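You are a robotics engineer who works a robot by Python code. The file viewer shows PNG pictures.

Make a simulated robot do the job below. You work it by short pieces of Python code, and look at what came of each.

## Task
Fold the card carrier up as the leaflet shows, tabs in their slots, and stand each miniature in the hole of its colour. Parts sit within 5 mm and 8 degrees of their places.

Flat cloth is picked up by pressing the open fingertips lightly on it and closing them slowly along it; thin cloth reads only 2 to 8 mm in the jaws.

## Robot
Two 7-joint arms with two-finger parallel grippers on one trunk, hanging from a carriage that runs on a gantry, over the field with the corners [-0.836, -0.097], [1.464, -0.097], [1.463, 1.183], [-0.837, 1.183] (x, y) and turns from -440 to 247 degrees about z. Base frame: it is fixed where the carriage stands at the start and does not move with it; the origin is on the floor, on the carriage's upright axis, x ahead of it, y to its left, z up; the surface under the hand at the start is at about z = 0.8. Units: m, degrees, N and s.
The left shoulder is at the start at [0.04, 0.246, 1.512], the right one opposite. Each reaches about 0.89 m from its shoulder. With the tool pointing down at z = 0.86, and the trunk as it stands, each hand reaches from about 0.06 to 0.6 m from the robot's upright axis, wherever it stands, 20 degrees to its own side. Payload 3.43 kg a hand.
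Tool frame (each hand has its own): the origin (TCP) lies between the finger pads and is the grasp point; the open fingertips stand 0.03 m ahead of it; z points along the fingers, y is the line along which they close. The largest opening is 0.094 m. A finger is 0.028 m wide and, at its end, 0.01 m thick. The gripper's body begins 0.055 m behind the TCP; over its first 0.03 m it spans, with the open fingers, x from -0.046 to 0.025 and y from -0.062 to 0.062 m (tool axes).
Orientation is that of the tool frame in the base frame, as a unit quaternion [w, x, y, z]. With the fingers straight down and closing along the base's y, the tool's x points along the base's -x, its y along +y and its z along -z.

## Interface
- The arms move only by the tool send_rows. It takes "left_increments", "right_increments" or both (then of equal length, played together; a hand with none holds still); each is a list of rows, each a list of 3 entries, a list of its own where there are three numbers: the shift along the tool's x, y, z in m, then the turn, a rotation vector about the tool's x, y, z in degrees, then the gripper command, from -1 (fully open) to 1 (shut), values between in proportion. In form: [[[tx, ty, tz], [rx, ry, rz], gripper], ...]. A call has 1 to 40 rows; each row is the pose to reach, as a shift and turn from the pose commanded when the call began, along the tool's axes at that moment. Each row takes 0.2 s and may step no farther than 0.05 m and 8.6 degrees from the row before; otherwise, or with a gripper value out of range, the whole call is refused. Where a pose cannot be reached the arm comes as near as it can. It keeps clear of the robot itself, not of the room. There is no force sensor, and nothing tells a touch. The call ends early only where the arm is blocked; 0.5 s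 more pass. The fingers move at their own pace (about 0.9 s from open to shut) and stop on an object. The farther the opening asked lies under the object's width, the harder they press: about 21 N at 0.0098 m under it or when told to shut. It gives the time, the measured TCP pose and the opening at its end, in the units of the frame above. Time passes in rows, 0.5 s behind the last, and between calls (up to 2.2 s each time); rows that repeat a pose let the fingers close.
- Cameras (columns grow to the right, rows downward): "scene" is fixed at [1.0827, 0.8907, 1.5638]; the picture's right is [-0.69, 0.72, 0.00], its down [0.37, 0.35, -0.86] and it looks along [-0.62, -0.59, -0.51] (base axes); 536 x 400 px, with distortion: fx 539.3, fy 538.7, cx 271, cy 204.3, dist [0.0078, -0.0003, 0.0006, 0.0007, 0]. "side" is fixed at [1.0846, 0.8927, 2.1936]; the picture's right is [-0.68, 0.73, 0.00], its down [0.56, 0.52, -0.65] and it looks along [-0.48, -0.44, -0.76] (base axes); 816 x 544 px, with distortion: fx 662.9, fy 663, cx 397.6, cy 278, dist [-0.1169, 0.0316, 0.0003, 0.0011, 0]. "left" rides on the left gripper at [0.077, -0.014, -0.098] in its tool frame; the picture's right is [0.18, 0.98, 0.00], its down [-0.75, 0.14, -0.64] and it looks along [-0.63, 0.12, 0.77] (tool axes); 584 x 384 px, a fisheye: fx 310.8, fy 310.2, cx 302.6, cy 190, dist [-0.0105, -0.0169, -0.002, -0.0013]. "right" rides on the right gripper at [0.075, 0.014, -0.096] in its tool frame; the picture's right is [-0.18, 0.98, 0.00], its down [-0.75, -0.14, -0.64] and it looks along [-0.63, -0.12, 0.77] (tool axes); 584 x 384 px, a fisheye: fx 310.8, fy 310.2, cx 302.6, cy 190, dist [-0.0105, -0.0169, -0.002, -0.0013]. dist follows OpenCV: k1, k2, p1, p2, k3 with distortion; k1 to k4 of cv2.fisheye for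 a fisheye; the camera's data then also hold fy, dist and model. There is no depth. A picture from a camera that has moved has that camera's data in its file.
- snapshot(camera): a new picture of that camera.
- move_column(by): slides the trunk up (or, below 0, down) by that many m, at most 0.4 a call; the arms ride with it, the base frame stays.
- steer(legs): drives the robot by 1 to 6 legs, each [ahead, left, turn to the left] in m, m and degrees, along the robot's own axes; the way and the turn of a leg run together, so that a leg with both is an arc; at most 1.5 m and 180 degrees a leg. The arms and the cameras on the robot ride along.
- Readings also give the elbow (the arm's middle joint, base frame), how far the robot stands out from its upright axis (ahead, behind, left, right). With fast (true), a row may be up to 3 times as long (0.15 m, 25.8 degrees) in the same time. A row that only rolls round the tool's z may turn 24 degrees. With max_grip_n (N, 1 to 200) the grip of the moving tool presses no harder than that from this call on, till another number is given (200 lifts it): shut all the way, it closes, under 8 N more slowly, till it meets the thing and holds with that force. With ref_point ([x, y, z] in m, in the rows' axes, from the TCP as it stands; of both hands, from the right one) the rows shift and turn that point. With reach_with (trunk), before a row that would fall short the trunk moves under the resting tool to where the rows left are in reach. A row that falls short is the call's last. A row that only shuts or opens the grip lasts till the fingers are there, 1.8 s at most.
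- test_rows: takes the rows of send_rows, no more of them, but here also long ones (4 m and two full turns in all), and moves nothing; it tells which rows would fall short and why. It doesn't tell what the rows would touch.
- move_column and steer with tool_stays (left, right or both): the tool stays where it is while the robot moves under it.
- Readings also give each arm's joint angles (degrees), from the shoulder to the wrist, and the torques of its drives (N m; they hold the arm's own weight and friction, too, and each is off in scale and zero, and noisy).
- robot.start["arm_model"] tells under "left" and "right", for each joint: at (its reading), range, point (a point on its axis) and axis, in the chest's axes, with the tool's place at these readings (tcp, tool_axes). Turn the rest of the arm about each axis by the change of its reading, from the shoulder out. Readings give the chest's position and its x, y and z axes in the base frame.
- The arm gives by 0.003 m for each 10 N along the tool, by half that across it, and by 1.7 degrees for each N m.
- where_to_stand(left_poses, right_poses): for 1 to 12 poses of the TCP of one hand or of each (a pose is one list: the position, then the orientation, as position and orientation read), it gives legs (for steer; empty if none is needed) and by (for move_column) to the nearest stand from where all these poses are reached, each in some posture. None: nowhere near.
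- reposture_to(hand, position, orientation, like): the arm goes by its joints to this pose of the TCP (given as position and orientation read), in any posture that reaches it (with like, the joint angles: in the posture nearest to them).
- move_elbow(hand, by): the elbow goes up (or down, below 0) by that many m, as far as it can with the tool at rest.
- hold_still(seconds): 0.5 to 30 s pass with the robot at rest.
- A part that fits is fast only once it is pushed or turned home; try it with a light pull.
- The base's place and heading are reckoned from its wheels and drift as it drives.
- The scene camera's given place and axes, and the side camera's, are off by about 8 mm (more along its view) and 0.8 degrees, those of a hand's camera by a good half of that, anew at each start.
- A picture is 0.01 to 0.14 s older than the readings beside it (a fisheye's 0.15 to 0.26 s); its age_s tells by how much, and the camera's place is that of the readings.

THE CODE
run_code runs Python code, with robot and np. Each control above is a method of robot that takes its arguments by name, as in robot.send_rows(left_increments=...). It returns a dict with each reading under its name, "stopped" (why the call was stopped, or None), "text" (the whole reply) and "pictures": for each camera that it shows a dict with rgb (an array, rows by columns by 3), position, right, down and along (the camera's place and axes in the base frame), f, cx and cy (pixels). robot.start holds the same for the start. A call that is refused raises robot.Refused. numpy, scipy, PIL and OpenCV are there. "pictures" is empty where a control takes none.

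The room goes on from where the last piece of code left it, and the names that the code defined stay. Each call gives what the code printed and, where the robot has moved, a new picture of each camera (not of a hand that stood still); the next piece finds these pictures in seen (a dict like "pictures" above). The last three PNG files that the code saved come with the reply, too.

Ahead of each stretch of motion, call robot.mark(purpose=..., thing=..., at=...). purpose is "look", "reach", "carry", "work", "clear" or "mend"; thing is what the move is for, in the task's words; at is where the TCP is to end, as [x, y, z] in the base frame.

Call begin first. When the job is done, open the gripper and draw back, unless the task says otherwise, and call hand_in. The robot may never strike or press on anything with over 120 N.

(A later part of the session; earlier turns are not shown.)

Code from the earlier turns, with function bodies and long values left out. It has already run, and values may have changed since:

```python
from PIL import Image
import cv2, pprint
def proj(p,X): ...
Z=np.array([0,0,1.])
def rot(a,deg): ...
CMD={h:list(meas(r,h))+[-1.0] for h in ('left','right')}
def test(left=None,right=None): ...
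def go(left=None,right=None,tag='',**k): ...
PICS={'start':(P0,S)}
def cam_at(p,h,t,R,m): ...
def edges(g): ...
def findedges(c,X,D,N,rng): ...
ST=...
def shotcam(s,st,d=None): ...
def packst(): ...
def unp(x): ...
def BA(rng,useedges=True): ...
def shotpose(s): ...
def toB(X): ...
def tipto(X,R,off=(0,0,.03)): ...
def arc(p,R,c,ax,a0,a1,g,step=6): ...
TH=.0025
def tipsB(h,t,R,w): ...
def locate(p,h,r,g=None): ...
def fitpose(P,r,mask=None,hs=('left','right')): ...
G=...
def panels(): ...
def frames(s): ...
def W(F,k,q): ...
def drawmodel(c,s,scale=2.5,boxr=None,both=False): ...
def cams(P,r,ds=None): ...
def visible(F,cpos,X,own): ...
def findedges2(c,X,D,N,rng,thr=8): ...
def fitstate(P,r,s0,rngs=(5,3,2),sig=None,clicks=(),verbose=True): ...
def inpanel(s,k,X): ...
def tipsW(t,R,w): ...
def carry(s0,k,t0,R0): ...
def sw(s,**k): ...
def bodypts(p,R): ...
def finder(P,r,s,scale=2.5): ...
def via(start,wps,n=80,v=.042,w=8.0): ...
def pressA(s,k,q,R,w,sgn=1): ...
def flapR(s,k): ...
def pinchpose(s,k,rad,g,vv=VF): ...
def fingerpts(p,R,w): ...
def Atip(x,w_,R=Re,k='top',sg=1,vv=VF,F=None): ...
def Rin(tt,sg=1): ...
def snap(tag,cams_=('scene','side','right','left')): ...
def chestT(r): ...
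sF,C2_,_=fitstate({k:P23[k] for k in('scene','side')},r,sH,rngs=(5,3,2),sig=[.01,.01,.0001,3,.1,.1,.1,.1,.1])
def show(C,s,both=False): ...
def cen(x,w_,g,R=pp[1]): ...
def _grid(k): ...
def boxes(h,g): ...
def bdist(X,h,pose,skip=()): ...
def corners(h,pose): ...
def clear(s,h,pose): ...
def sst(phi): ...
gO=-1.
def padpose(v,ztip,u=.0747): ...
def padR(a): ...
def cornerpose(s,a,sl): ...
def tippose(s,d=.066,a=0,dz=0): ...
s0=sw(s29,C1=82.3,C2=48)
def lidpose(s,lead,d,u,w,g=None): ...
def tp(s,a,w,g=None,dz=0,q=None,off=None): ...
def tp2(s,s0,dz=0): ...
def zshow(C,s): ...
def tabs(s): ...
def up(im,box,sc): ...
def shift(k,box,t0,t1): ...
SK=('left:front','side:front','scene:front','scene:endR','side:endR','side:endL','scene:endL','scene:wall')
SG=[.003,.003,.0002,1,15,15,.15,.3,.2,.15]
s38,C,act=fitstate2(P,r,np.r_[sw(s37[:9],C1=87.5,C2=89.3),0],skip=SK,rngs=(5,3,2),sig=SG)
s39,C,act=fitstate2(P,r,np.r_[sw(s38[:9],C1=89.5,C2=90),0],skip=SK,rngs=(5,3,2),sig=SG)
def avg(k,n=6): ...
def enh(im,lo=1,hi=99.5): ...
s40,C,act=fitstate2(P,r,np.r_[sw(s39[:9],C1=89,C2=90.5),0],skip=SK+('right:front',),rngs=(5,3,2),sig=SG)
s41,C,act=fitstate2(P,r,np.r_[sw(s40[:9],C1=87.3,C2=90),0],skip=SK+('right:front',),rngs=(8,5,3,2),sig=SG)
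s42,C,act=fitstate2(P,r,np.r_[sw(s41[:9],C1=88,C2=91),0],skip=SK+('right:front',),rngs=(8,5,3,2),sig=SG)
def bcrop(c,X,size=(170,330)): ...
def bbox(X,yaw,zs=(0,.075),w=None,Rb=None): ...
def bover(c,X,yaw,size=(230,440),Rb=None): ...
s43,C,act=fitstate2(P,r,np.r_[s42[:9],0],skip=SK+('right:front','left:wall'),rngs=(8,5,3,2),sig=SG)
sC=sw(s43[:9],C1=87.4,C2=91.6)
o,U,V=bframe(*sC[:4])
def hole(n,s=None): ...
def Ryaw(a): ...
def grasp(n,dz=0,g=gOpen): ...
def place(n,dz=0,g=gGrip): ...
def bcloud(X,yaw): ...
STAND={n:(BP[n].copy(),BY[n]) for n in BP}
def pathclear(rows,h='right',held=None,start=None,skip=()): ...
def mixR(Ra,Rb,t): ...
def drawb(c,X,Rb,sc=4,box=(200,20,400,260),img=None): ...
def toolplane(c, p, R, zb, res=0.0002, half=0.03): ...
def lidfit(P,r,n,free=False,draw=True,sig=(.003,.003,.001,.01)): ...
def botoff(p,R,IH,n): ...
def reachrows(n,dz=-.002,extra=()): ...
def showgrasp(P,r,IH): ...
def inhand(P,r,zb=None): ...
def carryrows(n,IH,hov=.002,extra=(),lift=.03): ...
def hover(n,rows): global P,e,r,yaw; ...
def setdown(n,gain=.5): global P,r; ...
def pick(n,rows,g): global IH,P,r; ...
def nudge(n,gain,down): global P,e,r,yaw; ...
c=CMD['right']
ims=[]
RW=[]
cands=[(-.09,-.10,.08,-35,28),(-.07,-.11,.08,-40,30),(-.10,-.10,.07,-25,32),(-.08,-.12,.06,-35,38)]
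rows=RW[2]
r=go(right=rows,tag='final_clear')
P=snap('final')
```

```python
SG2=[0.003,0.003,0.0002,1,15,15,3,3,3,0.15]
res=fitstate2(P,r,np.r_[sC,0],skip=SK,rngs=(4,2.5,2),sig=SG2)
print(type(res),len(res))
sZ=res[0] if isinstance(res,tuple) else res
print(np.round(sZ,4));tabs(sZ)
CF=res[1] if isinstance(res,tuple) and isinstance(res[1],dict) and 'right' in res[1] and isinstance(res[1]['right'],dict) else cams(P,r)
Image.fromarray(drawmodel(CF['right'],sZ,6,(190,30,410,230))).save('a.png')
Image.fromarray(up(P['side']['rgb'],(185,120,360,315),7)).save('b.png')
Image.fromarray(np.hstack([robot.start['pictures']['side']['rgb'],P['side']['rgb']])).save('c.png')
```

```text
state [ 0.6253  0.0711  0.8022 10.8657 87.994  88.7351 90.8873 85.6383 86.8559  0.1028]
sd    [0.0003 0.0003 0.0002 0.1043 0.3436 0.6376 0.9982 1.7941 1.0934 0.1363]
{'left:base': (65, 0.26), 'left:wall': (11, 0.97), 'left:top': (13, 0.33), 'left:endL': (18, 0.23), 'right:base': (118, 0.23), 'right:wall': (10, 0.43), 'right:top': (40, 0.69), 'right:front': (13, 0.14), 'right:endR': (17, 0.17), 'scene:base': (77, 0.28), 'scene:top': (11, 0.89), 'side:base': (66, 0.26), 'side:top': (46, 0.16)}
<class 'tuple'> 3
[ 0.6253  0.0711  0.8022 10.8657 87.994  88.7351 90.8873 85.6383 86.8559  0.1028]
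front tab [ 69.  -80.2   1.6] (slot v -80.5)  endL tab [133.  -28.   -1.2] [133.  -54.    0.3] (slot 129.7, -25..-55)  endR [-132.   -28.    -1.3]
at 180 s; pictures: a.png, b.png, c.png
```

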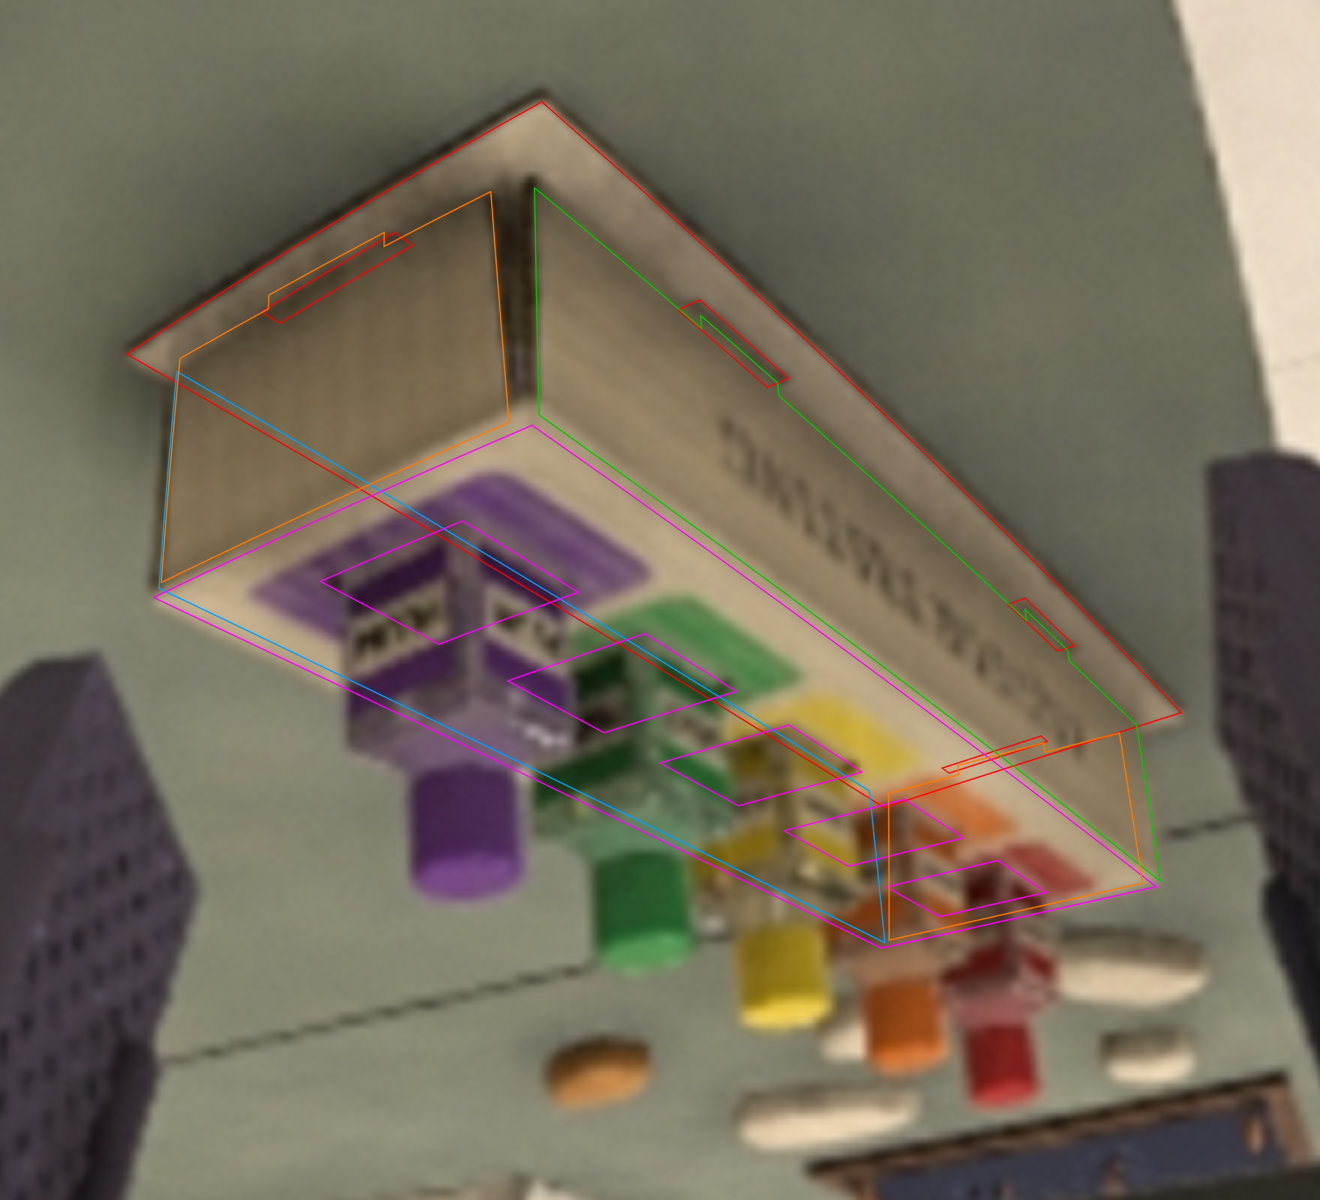

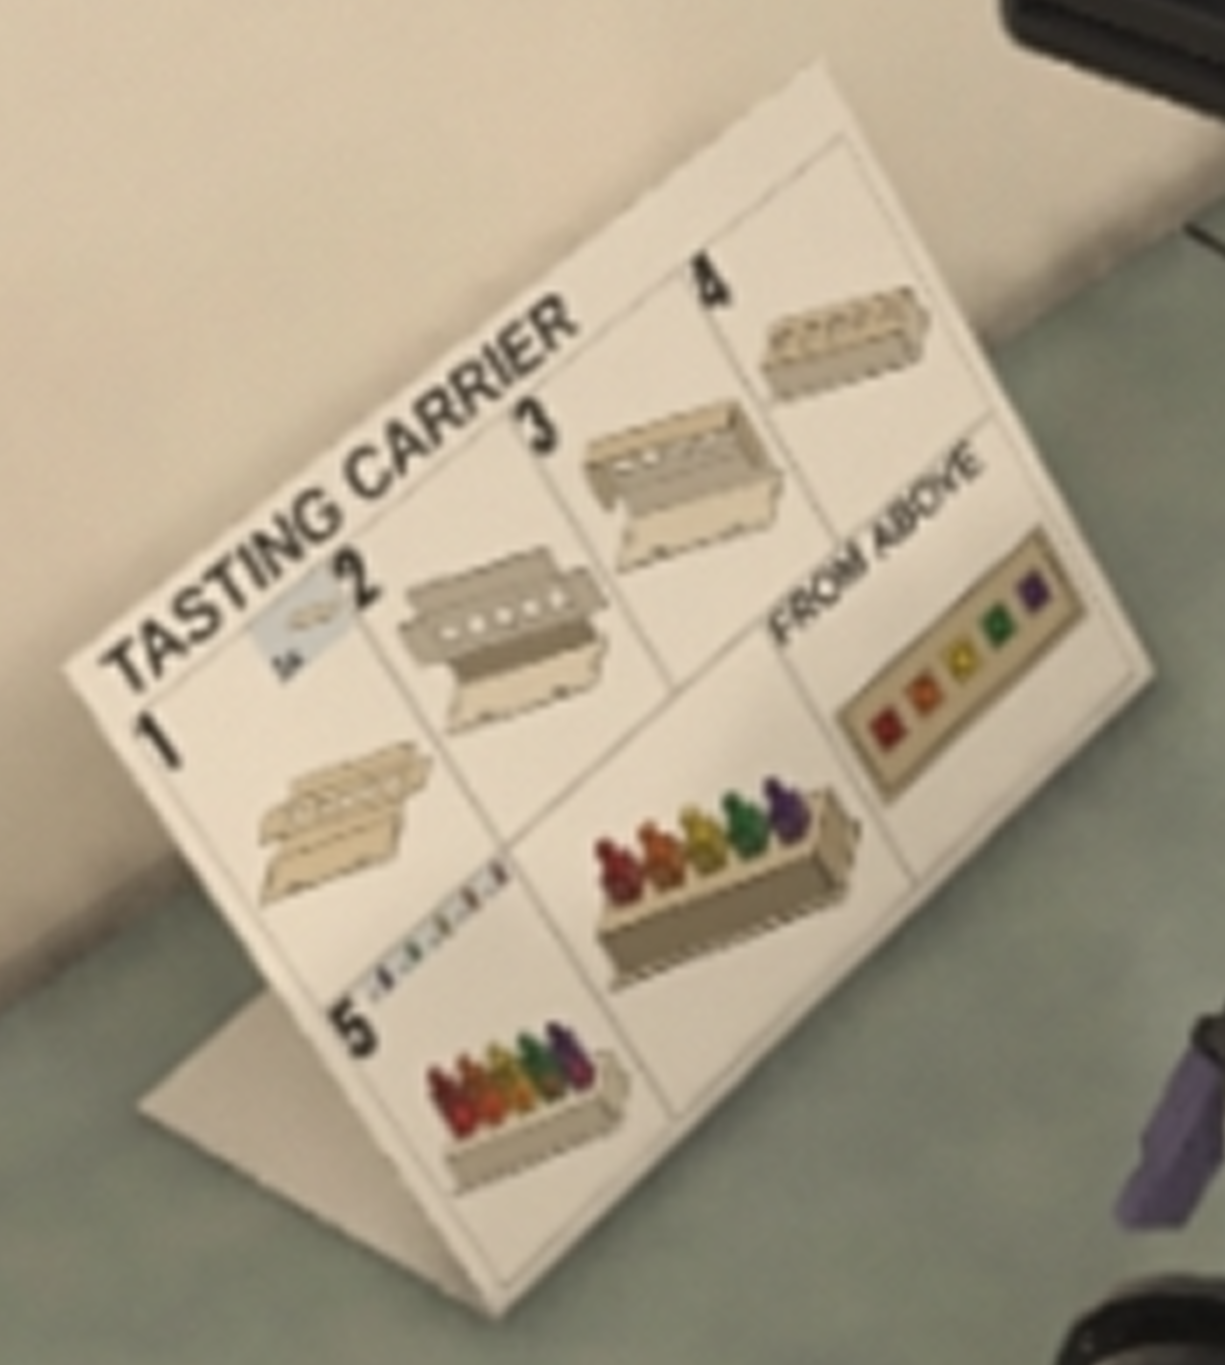

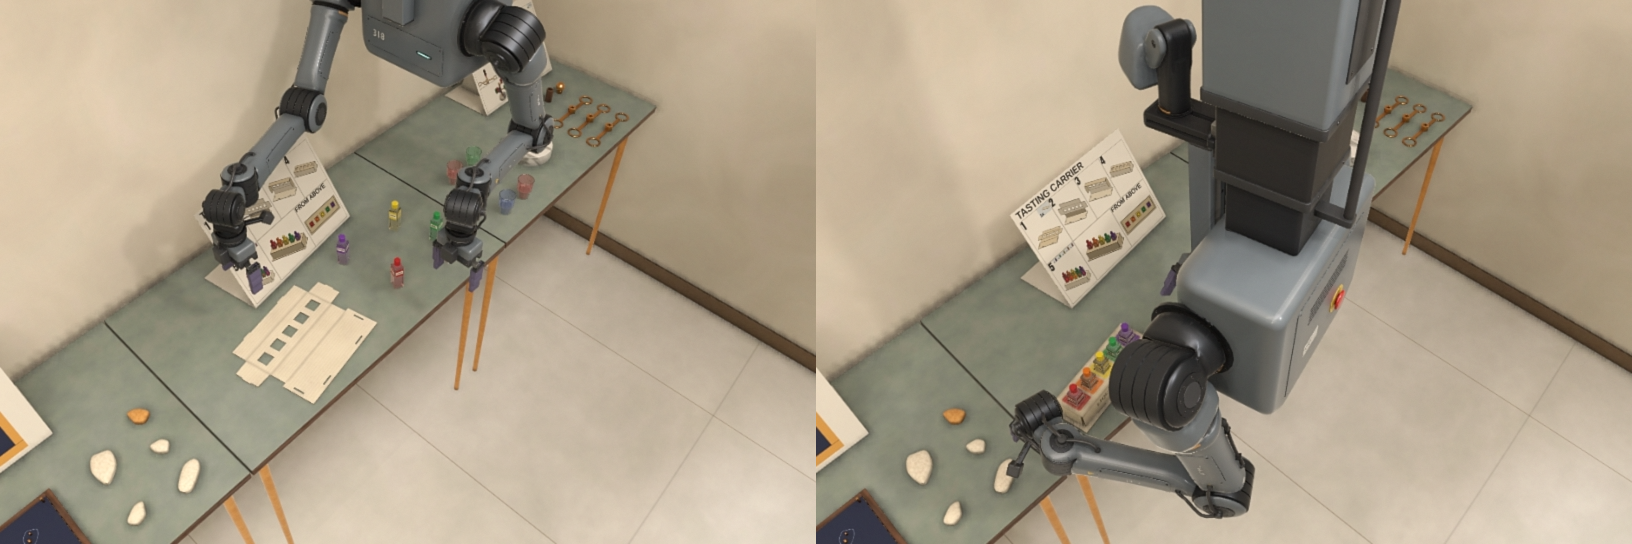

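```python
for t in list(PICS)[-48:]:
    rr=PICS[t][1];print(t,list(PICS[t][0]),np.round(rr['left_position'],4),np.round(rr['right_position'],4))
for q in (s38,s39,s40,s41,s42,s43): tabs(q)
```

```text
preL ['left', 'right', 'scene', 'side'] [0.7277 0.0495 0.8423] [0.4632 0.1434 0.8344]
pinchL ['left', 'right', 'scene', 'side'] [0.6991 0.0417 0.8456] [0.4633 0.1433 0.8345]
pressL ['left', 'right', 'scene', 'side'] [0.6072 0.0183 0.8386] [0.4626 0.1433 0.8352]
relL ['left', 'right', 'scene', 'side'] [0.6442 0.0371 0.8826] [0.4626 0.1433 0.8352]
lift ['left', 'right', 'scene', 'side'] [0.6477 0.0534 0.8827] [0.4434 0.1397 0.872 ]
steer2 ['left', 'right', 'scene', 'side'] [0.7657 0.0363 0.8819] [0.5623 0.1231 0.8718]
preR ['left', 'right', 'scene', 'side'] [0.7675 0.0362 0.8809] [ 0.4538 -0.0458  0.8512]
t25 ['left', 'right', 'scene', 'side'] [0.7675 0.0362 0.8809] [ 0.4538 -0.0458  0.8512]
t26 ['left', 'right', 'scene', 'side'] [0.767  0.0361 0.8809] [ 0.4728 -0.0339  0.8665]
t27 ['left', 'right', 'scene', 'side'] [0.7689 0.014  0.8595] [ 0.561  -0.0345  0.8395]
t28 ['left', 'right', 'scene', 'side'] [0.769  0.0141 0.8595] [ 0.5149 -0.04    0.8897]
t29 ['left', 'right', 'scene', 'side'] [0.7162 0.0075 0.8598] [0.5318 0.1328 0.8324]
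t30 ['left', 'right', 'scene', 'side'] [0.6824 0.1681 0.9279] [0.5318 0.1327 0.8324]
t32 ['left', 'right', 'scene', 'side'] [0.7386 0.1412 0.9153] [0.5316 0.1328 0.8324]
t33 ['left', 'right', 'scene', 'side'] [0.7393 0.1378 0.8737] [0.5314 0.1324 0.8324]
t34 ['left', 'right', 'scene', 'side'] [0.7335 0.1622 0.8649] [0.4442 0.1885 0.8492]
t35 ['left', 'right', 'scene', 'side'] [0.733  0.1741 0.8796] [0.4441 0.1887 0.8491]
t36 ['left', 'right', 'scene', 'side'] [0.7341 0.1721 0.8744] [0.4441 0.1888 0.849 ]
t37 ['left', 'right', 'scene', 'side'] [0.7375 0.1623 0.8706] [0.4444 0.1887 0.8491]
t38 ['left', 'right', 'scene', 'side'] [0.7345 0.1666 0.8696] [0.4445 0.1889 0.8491]
t39 ['left', 'right', 'scene', 'side'] [0.7354 0.1691 0.8689] [0.4443 0.1885 0.8491]
t40 ['left', 'right', 'scene', 'side'] [0.7344 0.1696 0.8677] [0.4441 0.1879 0.8493]
t41 ['left', 'right', 'scene', 'side'] [0.7332 0.169  0.8725] [0.4443 0.19   0.8509]
t42 ['left', 'right', 'scene', 'side'] [0.6713 0.1958 0.8686] [0.4452 0.1896 0.8497]
t43 ['left', 'right', 'scene', 'side'] [0.6719 0.1951 0.8798] [0.4439 0.1889 0.8495]
g_red ['left', 'right', 'scene', 'side'] [0.8714 0.223  0.9603] [0.2169 0.0998 0.8893]
h_red ['left', 'right', 'scene', 'side'] [0.8714 0.2227 0.9606] [0.715  0.1301 0.945 ]
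h_red2 ['left', 'right', 'scene', 'side'] [0.8715 0.2227 0.9606] [0.717  0.1271 0.937 ]
i_red ['left', 'right', 'scene', 'side'] [0.8716 0.2229 0.9605] [0.7157 0.1282 0.9302]
s_red ['left', 'right', 'scene', 'side'] [0.8716 0.2227 0.9606] [0.7152 0.1277 0.8885]
g_orange ['left', 'right', 'scene', 'side'] [0.8716 0.2227 0.9606] [0.0512 0.134  0.8866]
h_orange ['left', 'right', 'scene', 'side'] [0.8715 0.2228 0.9605] [0.6664 0.1181 0.9362]
s_orange ['left', 'right', 'scene', 'side'] [0.8715 0.2225 0.9607] [0.6666 0.1176 0.8881]
o_orange ['left', 'right', 'scene', 'side'] [0.8717 0.2227 0.9606] [0.6668 0.1189 0.8872]
g_yellow ['left', 'right', 'scene', 'side'] [0.8716 0.2227 0.9606] [ 0.0633 -0.0519  0.8864]
h_yellow ['left', 'right', 'scene', 'side'] [0.8717 0.2228 0.9606] [0.6203 0.1104 0.938 ]
n_yellow ['left', 'right', 'scene', 'side'] [0.8717 0.2227 0.9606] [0.6198 0.1085 0.9354]
s_yellow ['left', 'right', 'scene', 'side'] [0.8723 0.222  0.9604] [0.6188 0.1074 0.8882]
o_yellow ['left', 'right', 'scene', 'side'] [0.8724 0.2224 0.9603] [0.618  0.1073 0.8877]
g_green ['left', 'right', 'scene', 'side'] [0.8724 0.2224 0.9603] [0.0132 0.0665 0.8858]
h_green ['left', 'right', 'scene', 'side'] [0.8724 0.2224 0.9603] [0.5701 0.1006 0.9378]
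s_green ['left', 'right', 'scene', 'side'] [0.8725 0.2224 0.9604] [0.5682 0.1    0.8876]
o_green ['left', 'right', 'scene', 'side'] [0.8724 0.2224 0.9603] [0.5682 0.1    0.8876]
g_purple ['left', 'right', 'scene', 'side'] [0.8724 0.2224 0.9603] [ 0.2531 -0.0687  0.8882]
h_purple ['left', 'right', 'scene', 'side'] [0.8723 0.2225 0.9603] [0.5174 0.0904 0.9388]
s_purple ['left', 'right', 'scene', 'side'] [0.8724 0.2222 0.9604] [0.5192 0.0884 0.8911]
o_purple ['left', 'right', 'scene', 'side'] [0.8725 0.2225 0.9602] [0.519  0.0886 0.8902]
final ['left', 'right', 'scene', 'side'] [0.8721 0.2215 0.9602] [0.4017 0.1682 0.9608]
front tab [ 69.  -79.1   1.3] (slot v -80.5)  endL tab [130.  -25.8  -1.6] [130.  -51.7  -0.2] (slot 129.7, -25..-55)  endR [-130.2  -25.8   -1.6]
front tab [ 69.  -79.2  -1.4] (slot v -80.5)  endL tab [129.9 -25.7  -2.5] [129.9 -51.7  -2. ] (slot 129.7, -25..-55)  endR [-130.2  -25.7   -2.5]
front tab [ 69.  -79.4  -1.1] (slot v -80.5)  endL tab [130.  -25.9  -2.4] [130.  -51.9  -1.7] (slot 129.7, -25..-55)  endR [-130.2  -25.9   -2.3]
front tab [ 69.  -79.6  -0.4] (slot v -80.5)  endL tab [130.1 -26.2  -2.1] [130.1 -52.2  -1.2] (slot 129.7, -25..-55)  endR [-130.2  -26.2   -2.1]
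front tab [ 69. -79.  -2.] (slot v -80.5)  endL tab [129.9 -25.6  -2.6] [129.9 -51.6  -2.3] (slot 129.7, -25..-55)  endR [-130.2  -25.6   -2.6]
front tab [ 69.  -80.2  -0.1] (slot v -80.5)  endL tab [129.9 -26.8  -2. ] [129.9 -52.8  -1.1] (slot 129.7, -25..-55)  endR [-130.2  -26.8   -2. ]
at 180 s; pictures: none, as the robot has not moved
```

```python
tags=['t38','t39','t41','t42','t43','g_red','g_orange','g_yellow','g_green','g_purple','final']
rowsI=[up(PICS[t][0]['scene']['rgb'],(160,232,220,292),5) for t in tags]+[np.zeros((300,300,3),np.uint8)]
for im,t in zip(rowsI,tags):
    pass
rowsI=[cv2.putText(np.ascontiguousarray(im),t,(5,20),0,.7,(255,255,255),2) for im,t in zip(rowsI,tags+[''])]
Image.fromarray(np.vstack([np.hstack(rowsI[i:i+4]) for i in(0,4,8)])).save('a.png')
rowsI=[up(PICS[t][0]['side']['rgb'],(232,372,302,442),5) for t in tags]+[np.zeros((350,350,3),np.uint8)]
rowsI=[cv2.putText(np.ascontiguousarray(im),t,(5,20),0,.7,(255,255,255),2) for im,t in zip(rowsI,tags+[''])]
Image.fromarray(np.vstack([np.hstack(rowsI[i:i+4]) for i in(0,4,8)])).save('b.png')
tl=['g_red','g_orange','g_yellow','g_green','g_purple','final']
rowsI=[cv2.putText(np.ascontiguousarray(up(PICS[t][0]['left']['rgb'],(232,165,347,255),5)),t,(5,20),0,.7,(255,255,255),2) for t in tl]
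Image.fromarray(np.vstack([np.hstack(rowsI[i:i+3]) for i in(0,3)])).save('c.png')
```

```text
at 180 s; pictures: a.png, b.png, c.png
```

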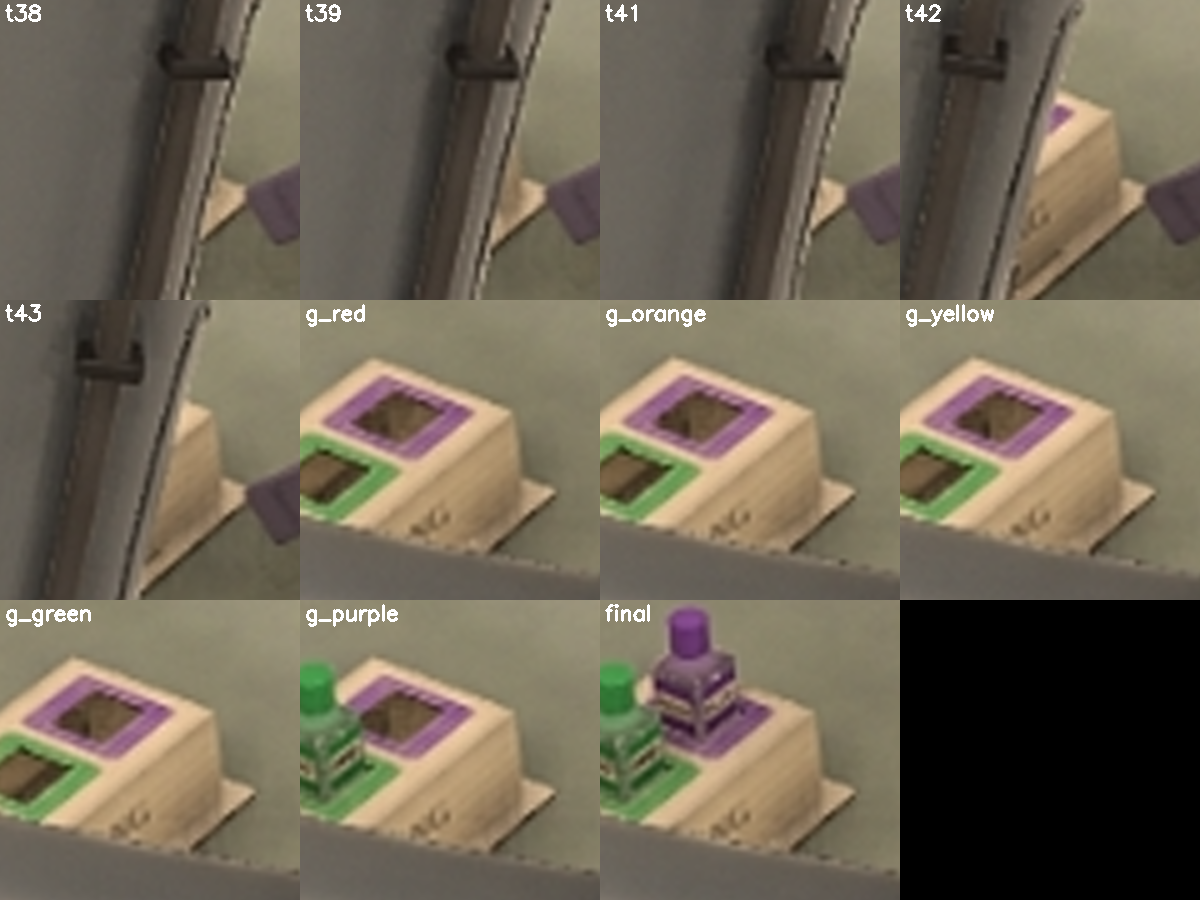

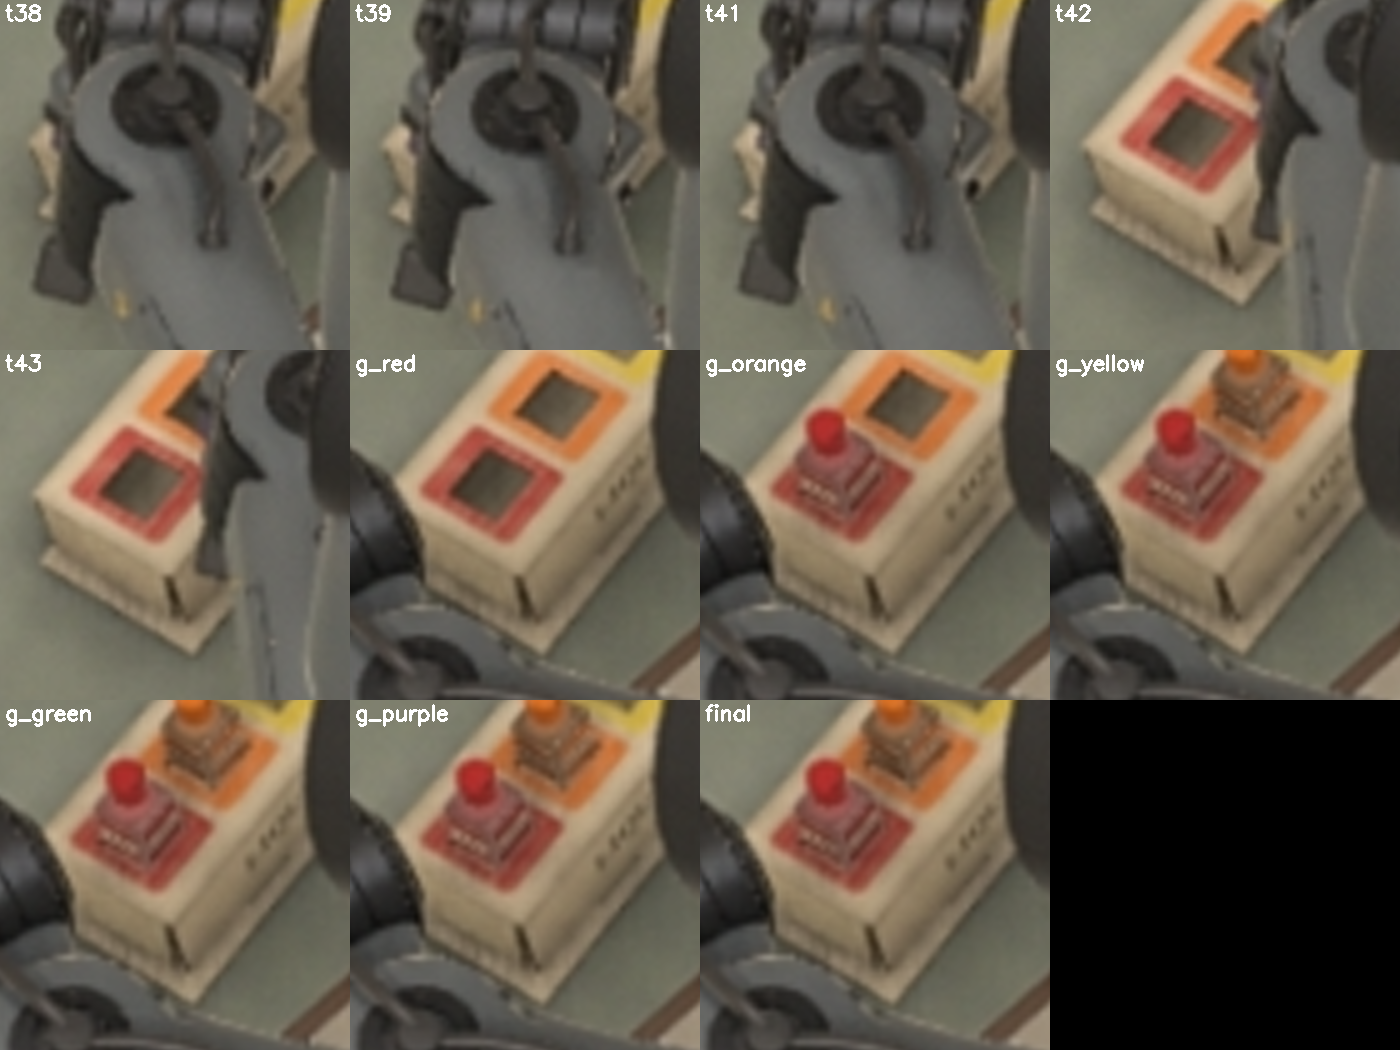

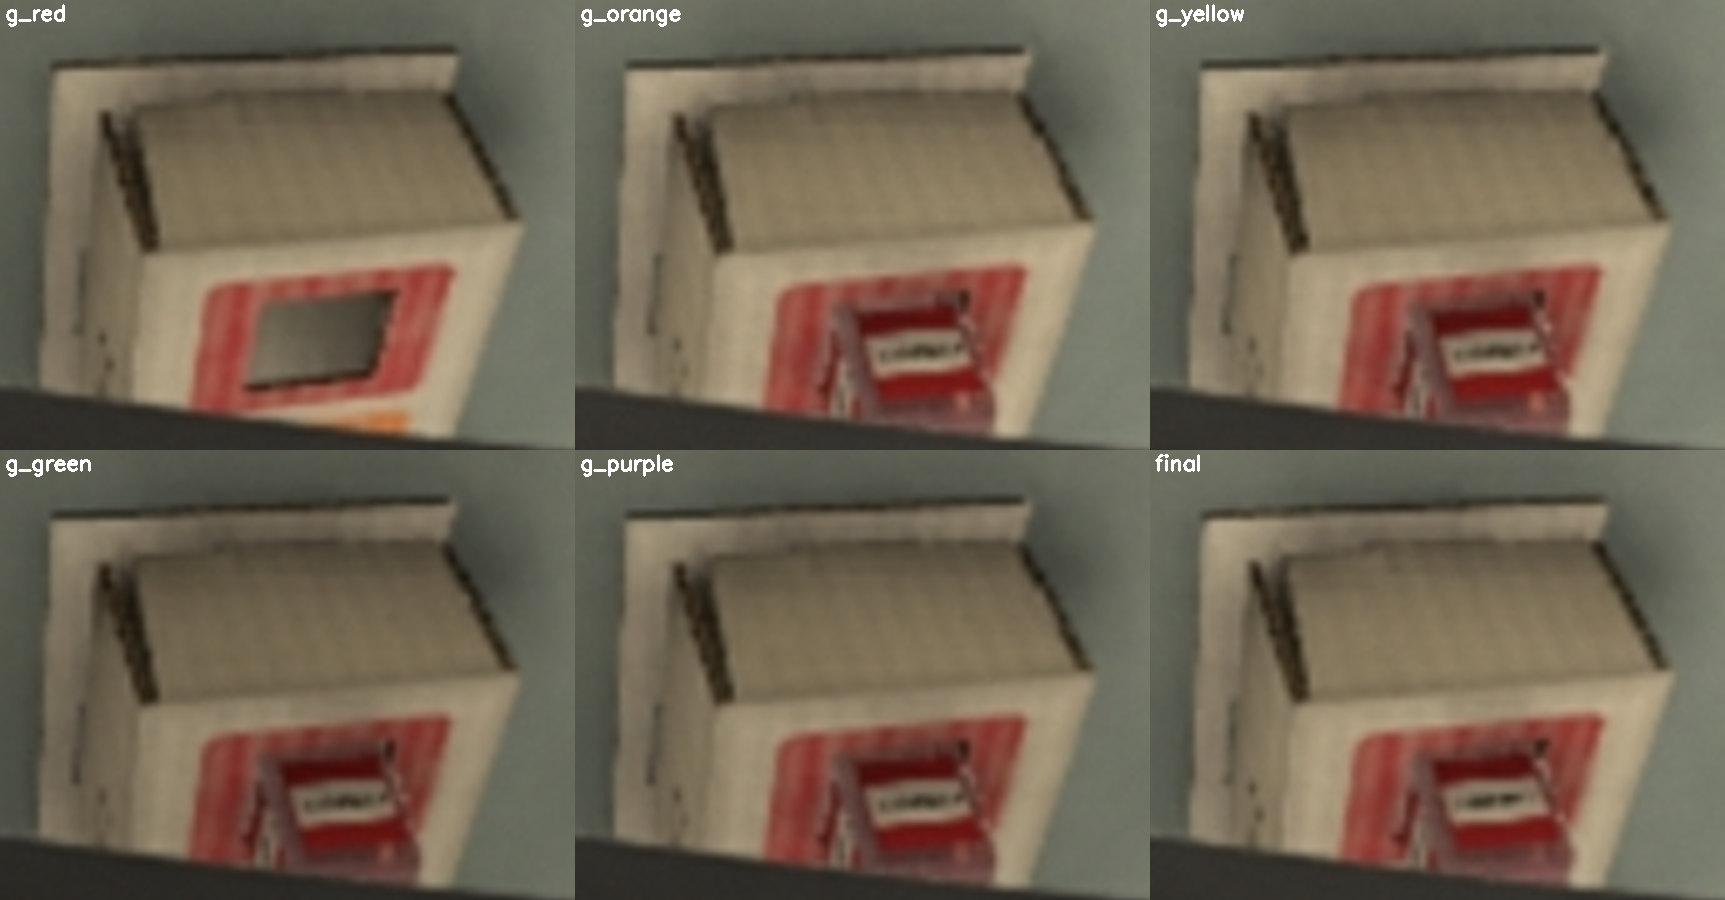

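```python
for t in ['t43','g_red','g_orange','g_yellow','g_green','g_purple','final']:
    print(t,'scene top corner',shift('scene',(197,249,209,262),'t42',t),'| side front corner gap',shift('side',(259,413,271,428),'t42',t),'| side frame corner',shift('side',(256,406,268,414),'t42',t),'| side base corner',shift('side',(264,427,278,437),'t42',t))
for t in ['g_orange','g_yellow','g_green','g_purple','final']:
    print(t,'scene text',shift('scene',(178,268,193,280),'g_red',t),'side text',shift('side',(278,390,293,408),'g_red',t),'left corner',shift('left',(254,205,282,232),'g_red',t),'left base',shift('left',(236,171,256,184),'g_red',t))
C=cams(P,r);q=W(frames(sC),'top',[-G['L']/2,G['Hw']+G['Wt'],-TH])
print('scene px per mm of rise',proj(C['scene'],q+Z*.001)-proj(C['scene'],q))
q=W(frames(sC),'top',[G['L']/2,G['Hw']+G['Wt'],-TH])
print('side',proj(C['side'],q+Z*.001)-proj(C['side'],q),'left',proj(C['left'],q+Z*.001)-proj(C['left'],q))
im=P['right']['rgb'];cr=im[38:150,205:395].astype(np.float32);cr=np.clip((cr-50)*2.0,0,255).astype(np.uint8)
Image.fromarray(cv2.resize(cr,None,fx=9,fy=9,interpolation=cv2.INTER_LANCZOS4)[::-1,::-1]).save('a.png')
```

```text
t43 scene top corner [ 0.01 -0.18] | side front corner gap [ 0.1  -0.02] | side frame corner [ 0.01 -0.27] | side base corner [ 0.07 -0.13]
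g_red scene top corner [ 0.04 -0.12] | side front corner gap [0.1  0.15] | side frame corner [-0.35 -0.2 ] | side base corner [ 0.16 -0.14]
g_orange scene top corner [ 0.19 -0.21] | side front corner gap [ 0.18 -0.14] | side frame corner [-0.13 -0.38] | side base corner [ 0.24 -0.18]
g_yellow scene top corner [ 0.15 -0.26] | side front corner gap [ 0.12 -0.15] | side frame corner [-0.07 -0.4 ] | side base corner [ 0.3  -0.25]
g_green scene top corner [ 0.15 -0.23] | side front corner gap [ 0.11 -0.14] | side frame corner [-0.07 -0.42] | side base corner [ 0.24 -0.26]
g_purple scene top corner [ 0.06 -0.16] | side front corner gap [ 0.13 -0.17] | side frame corner [-0.11 -0.41] | side base corner [ 0.25 -0.17]
final scene top corner [0.22 0.04] | side front corner gap [ 0.16 -0.16] | side frame corner [-0.11 -0.48] | side base corner [ 0.3  -0.25]
g_orange scene text [0.04 0.01] side text [ 0.18 -0.03] left corner [-0.53 -0.04] left base [-0.4   0.16]
g_yellow scene text [ 0.1  -0.13] side text [ 0.24 -0.05] left corner [-0.51 -0.05] left base [-0.51  0.17]
g_green scene text [-2.09  1.47] side text [ 0.24 -0.1 ] left corner [-0.54  0.09] left base [-0.44  0.16]
g_purple scene text [-2.09  1.37] side text [ 0.25 -0.06] left corner [-0.46 -0.02] left base [-0.41  0.18]
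final scene text [-1.92  1.34] side text [ 0.26 -0.1 ] left corner [-0.14 -0.19] left base [-0.13 -0.06]
scene px per mm of rise [[-0.0272 -0.3647]]
side [[-0.067  -0.2166]] left [[0.1779 0.7371]]
at 180 s; pictures: a.png
```

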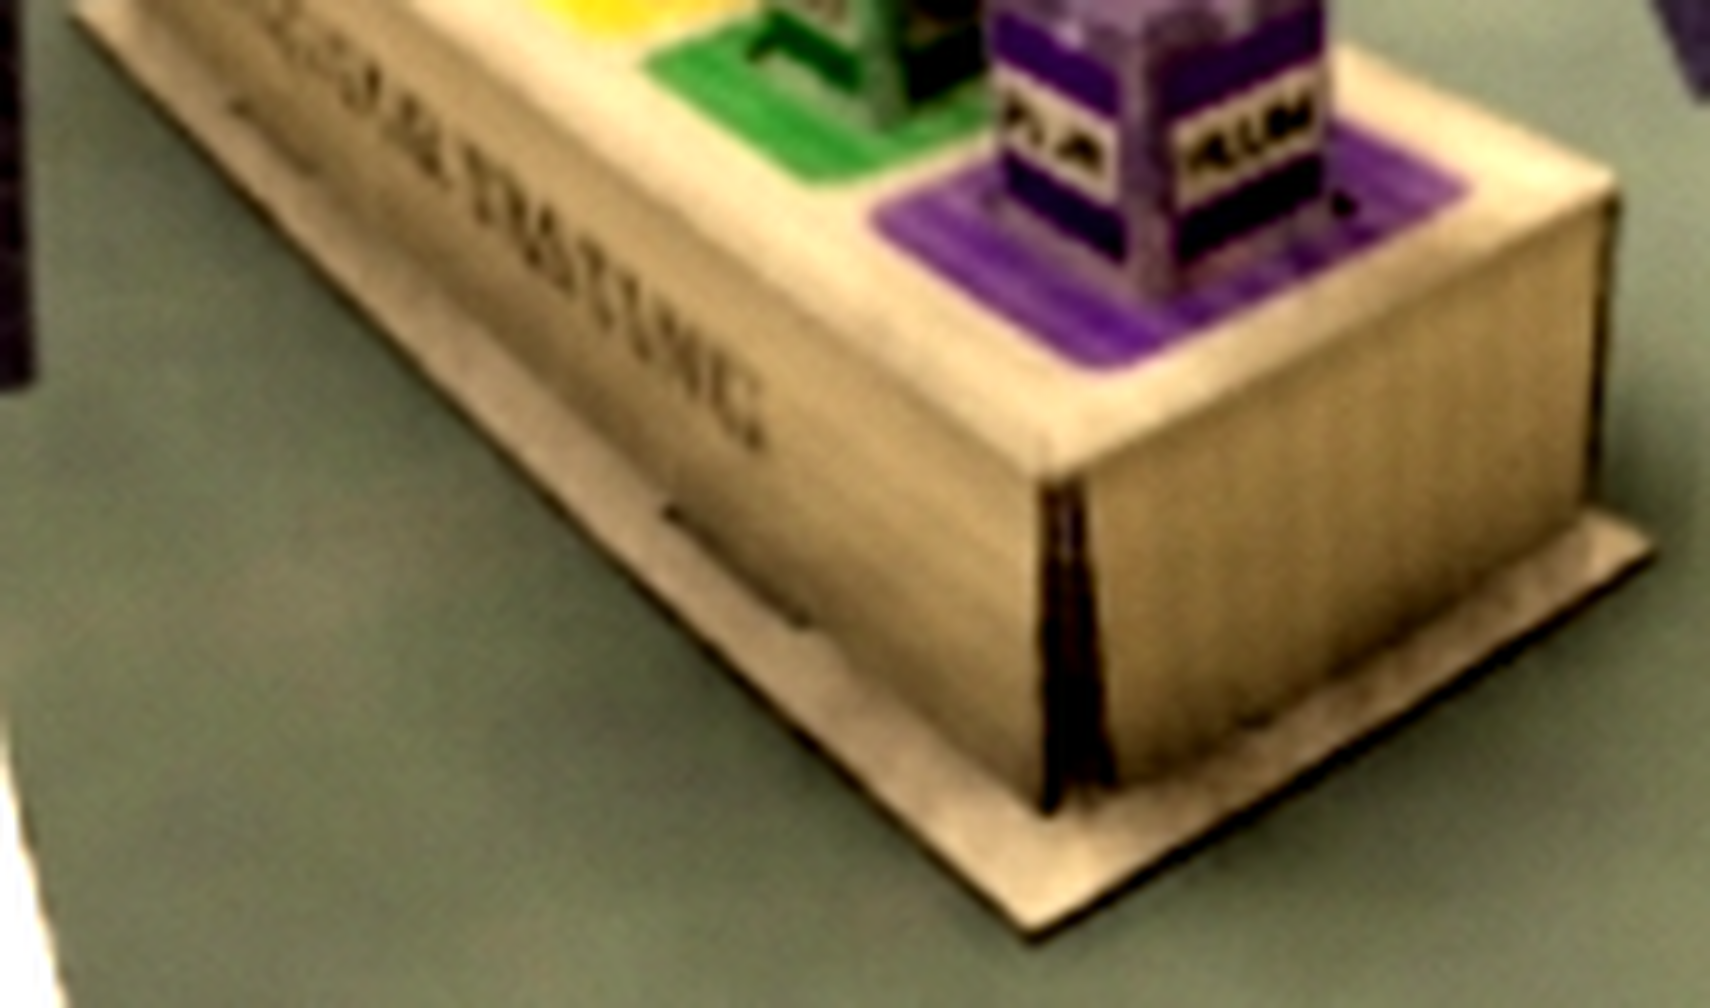

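```python
C=cams(P,r)
big=cv2.resize(P['right']['rgb'],None,fx=7,fy=7,interpolation=cv2.INTER_CUBIC)
for n,v in STAND.items():
    X=bcloud(*v);top=X[X[:,2]>X[:,2].max()-1e-4]
    for a in proj(CF['right'],top): cv2.circle(big,(int((a[0]+.5)*7),int((a[1]+.5)*7)),2,(255,255,255),-1)
Image.fromarray(big[7*100:7*225,7*230:7*385]).save('a.png')
S0=robot.start['pictures']
Image.fromarray(np.vstack([np.hstack([up(S0['scene']['rgb'],(340,80,530,200),4),up(P['scene']['rgb'],(340,80,530,200),4)]),np.hstack([up(PICS['t43'][0]['scene']['rgb'],(340,80,530,200),4),up(PICS['g_green'][0]['scene']['rgb'],(340,80,530,200),4)])])).save('b.png')
Image.fromarray(np.hstack([PICS['g_green'][0]['right']['rgb'],PICS['g_yellow'][0]['right']['rgb']])).save('c.png')
```

```text
at 180 s; pictures: a.png, b.png, c.png
```

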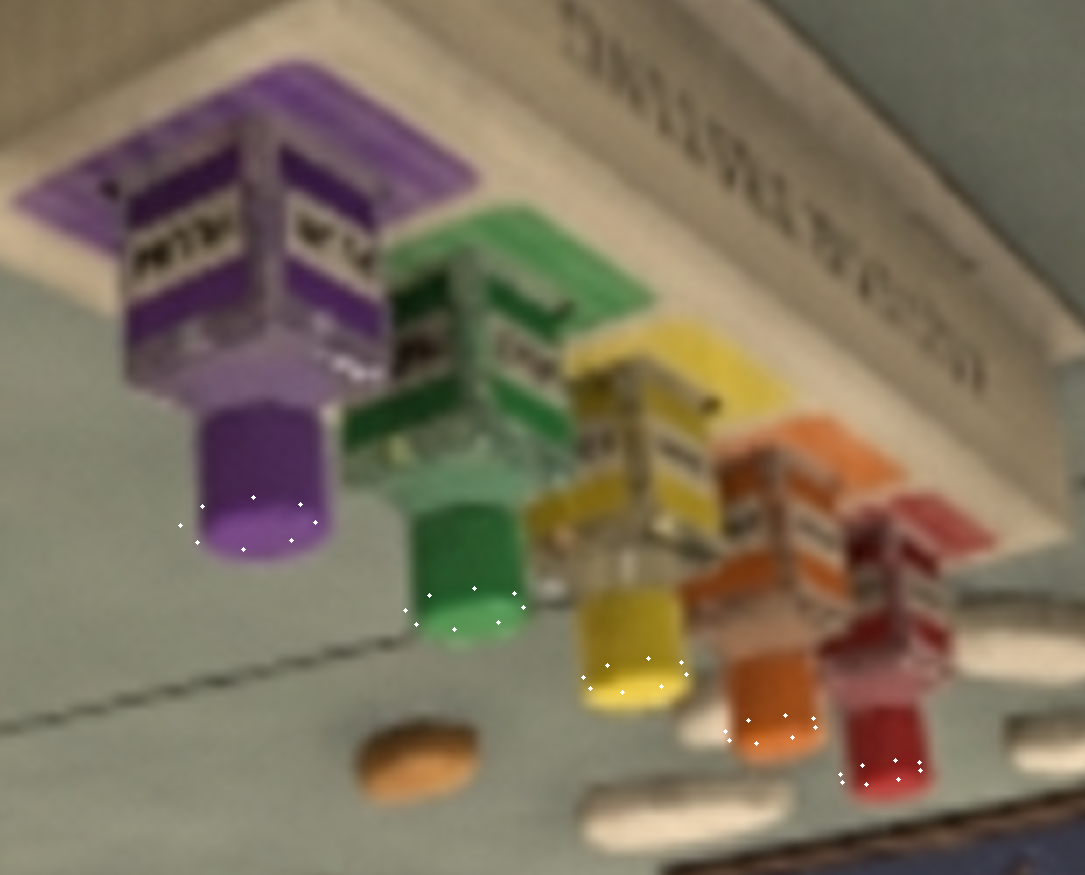

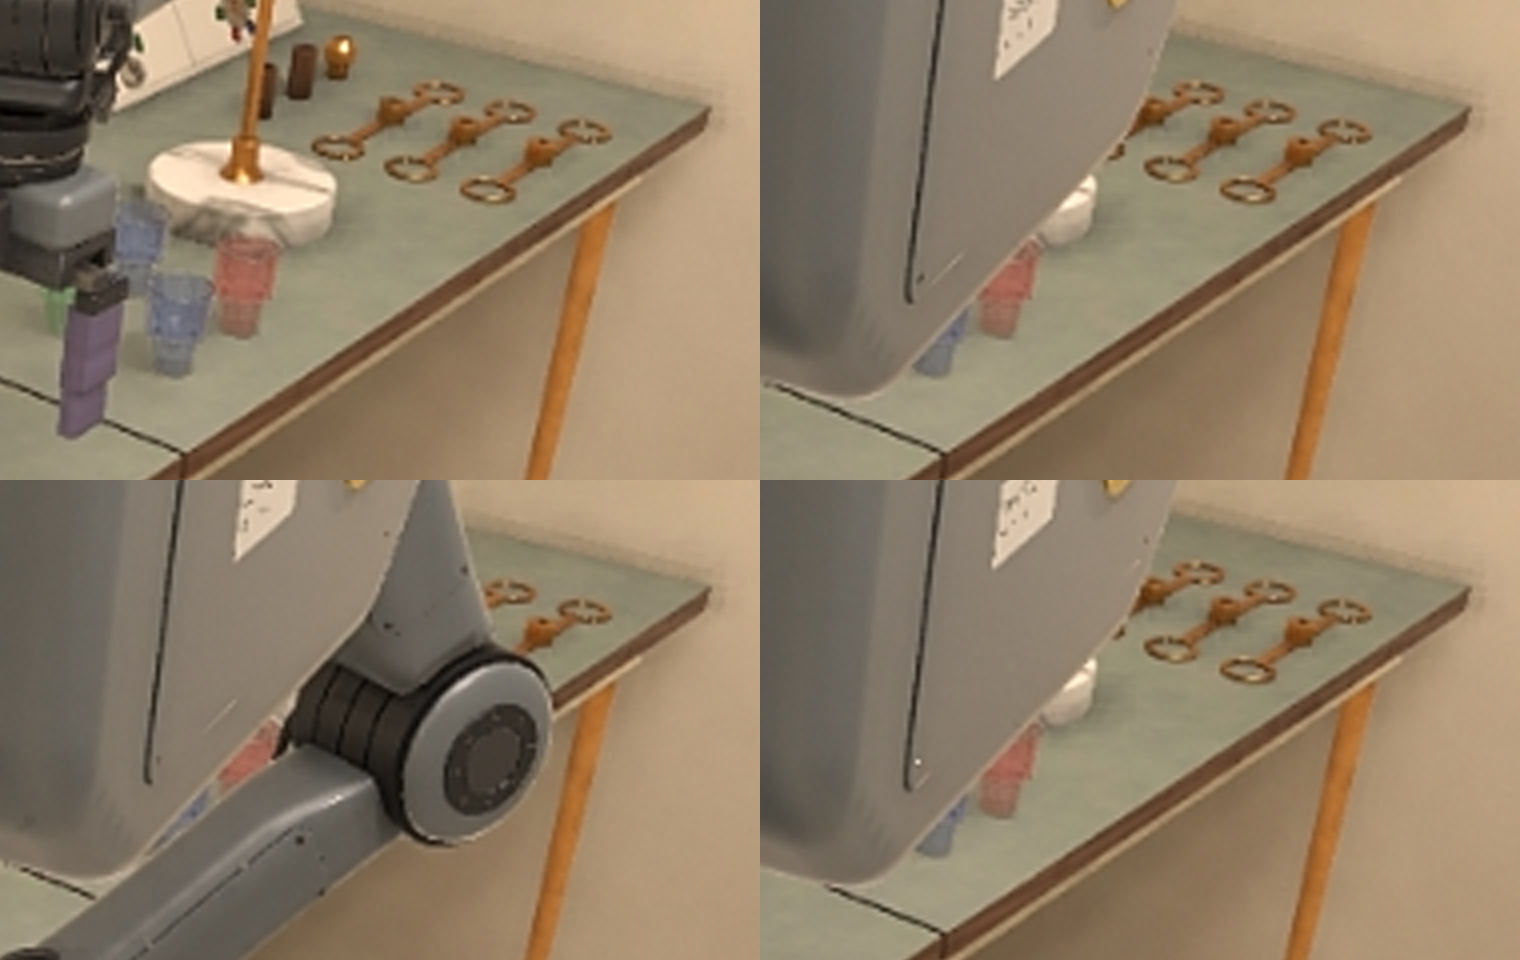

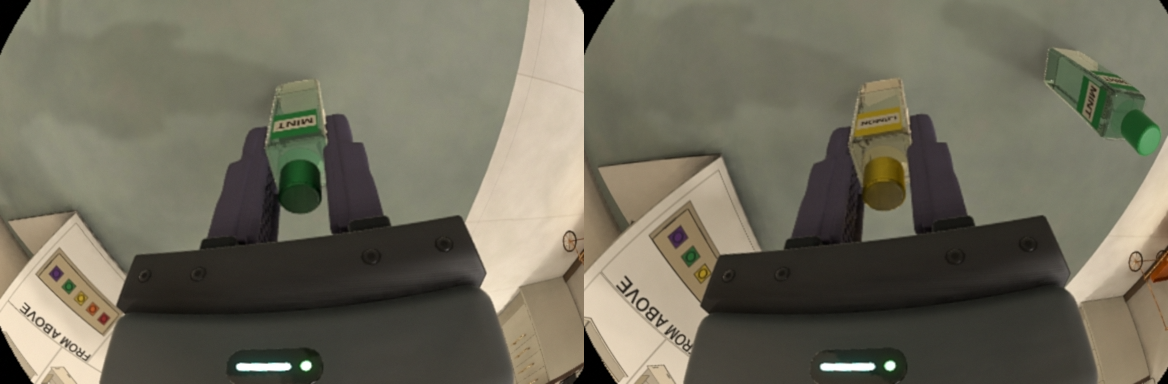

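Request:
hand_in()

```text
Handed in.
```

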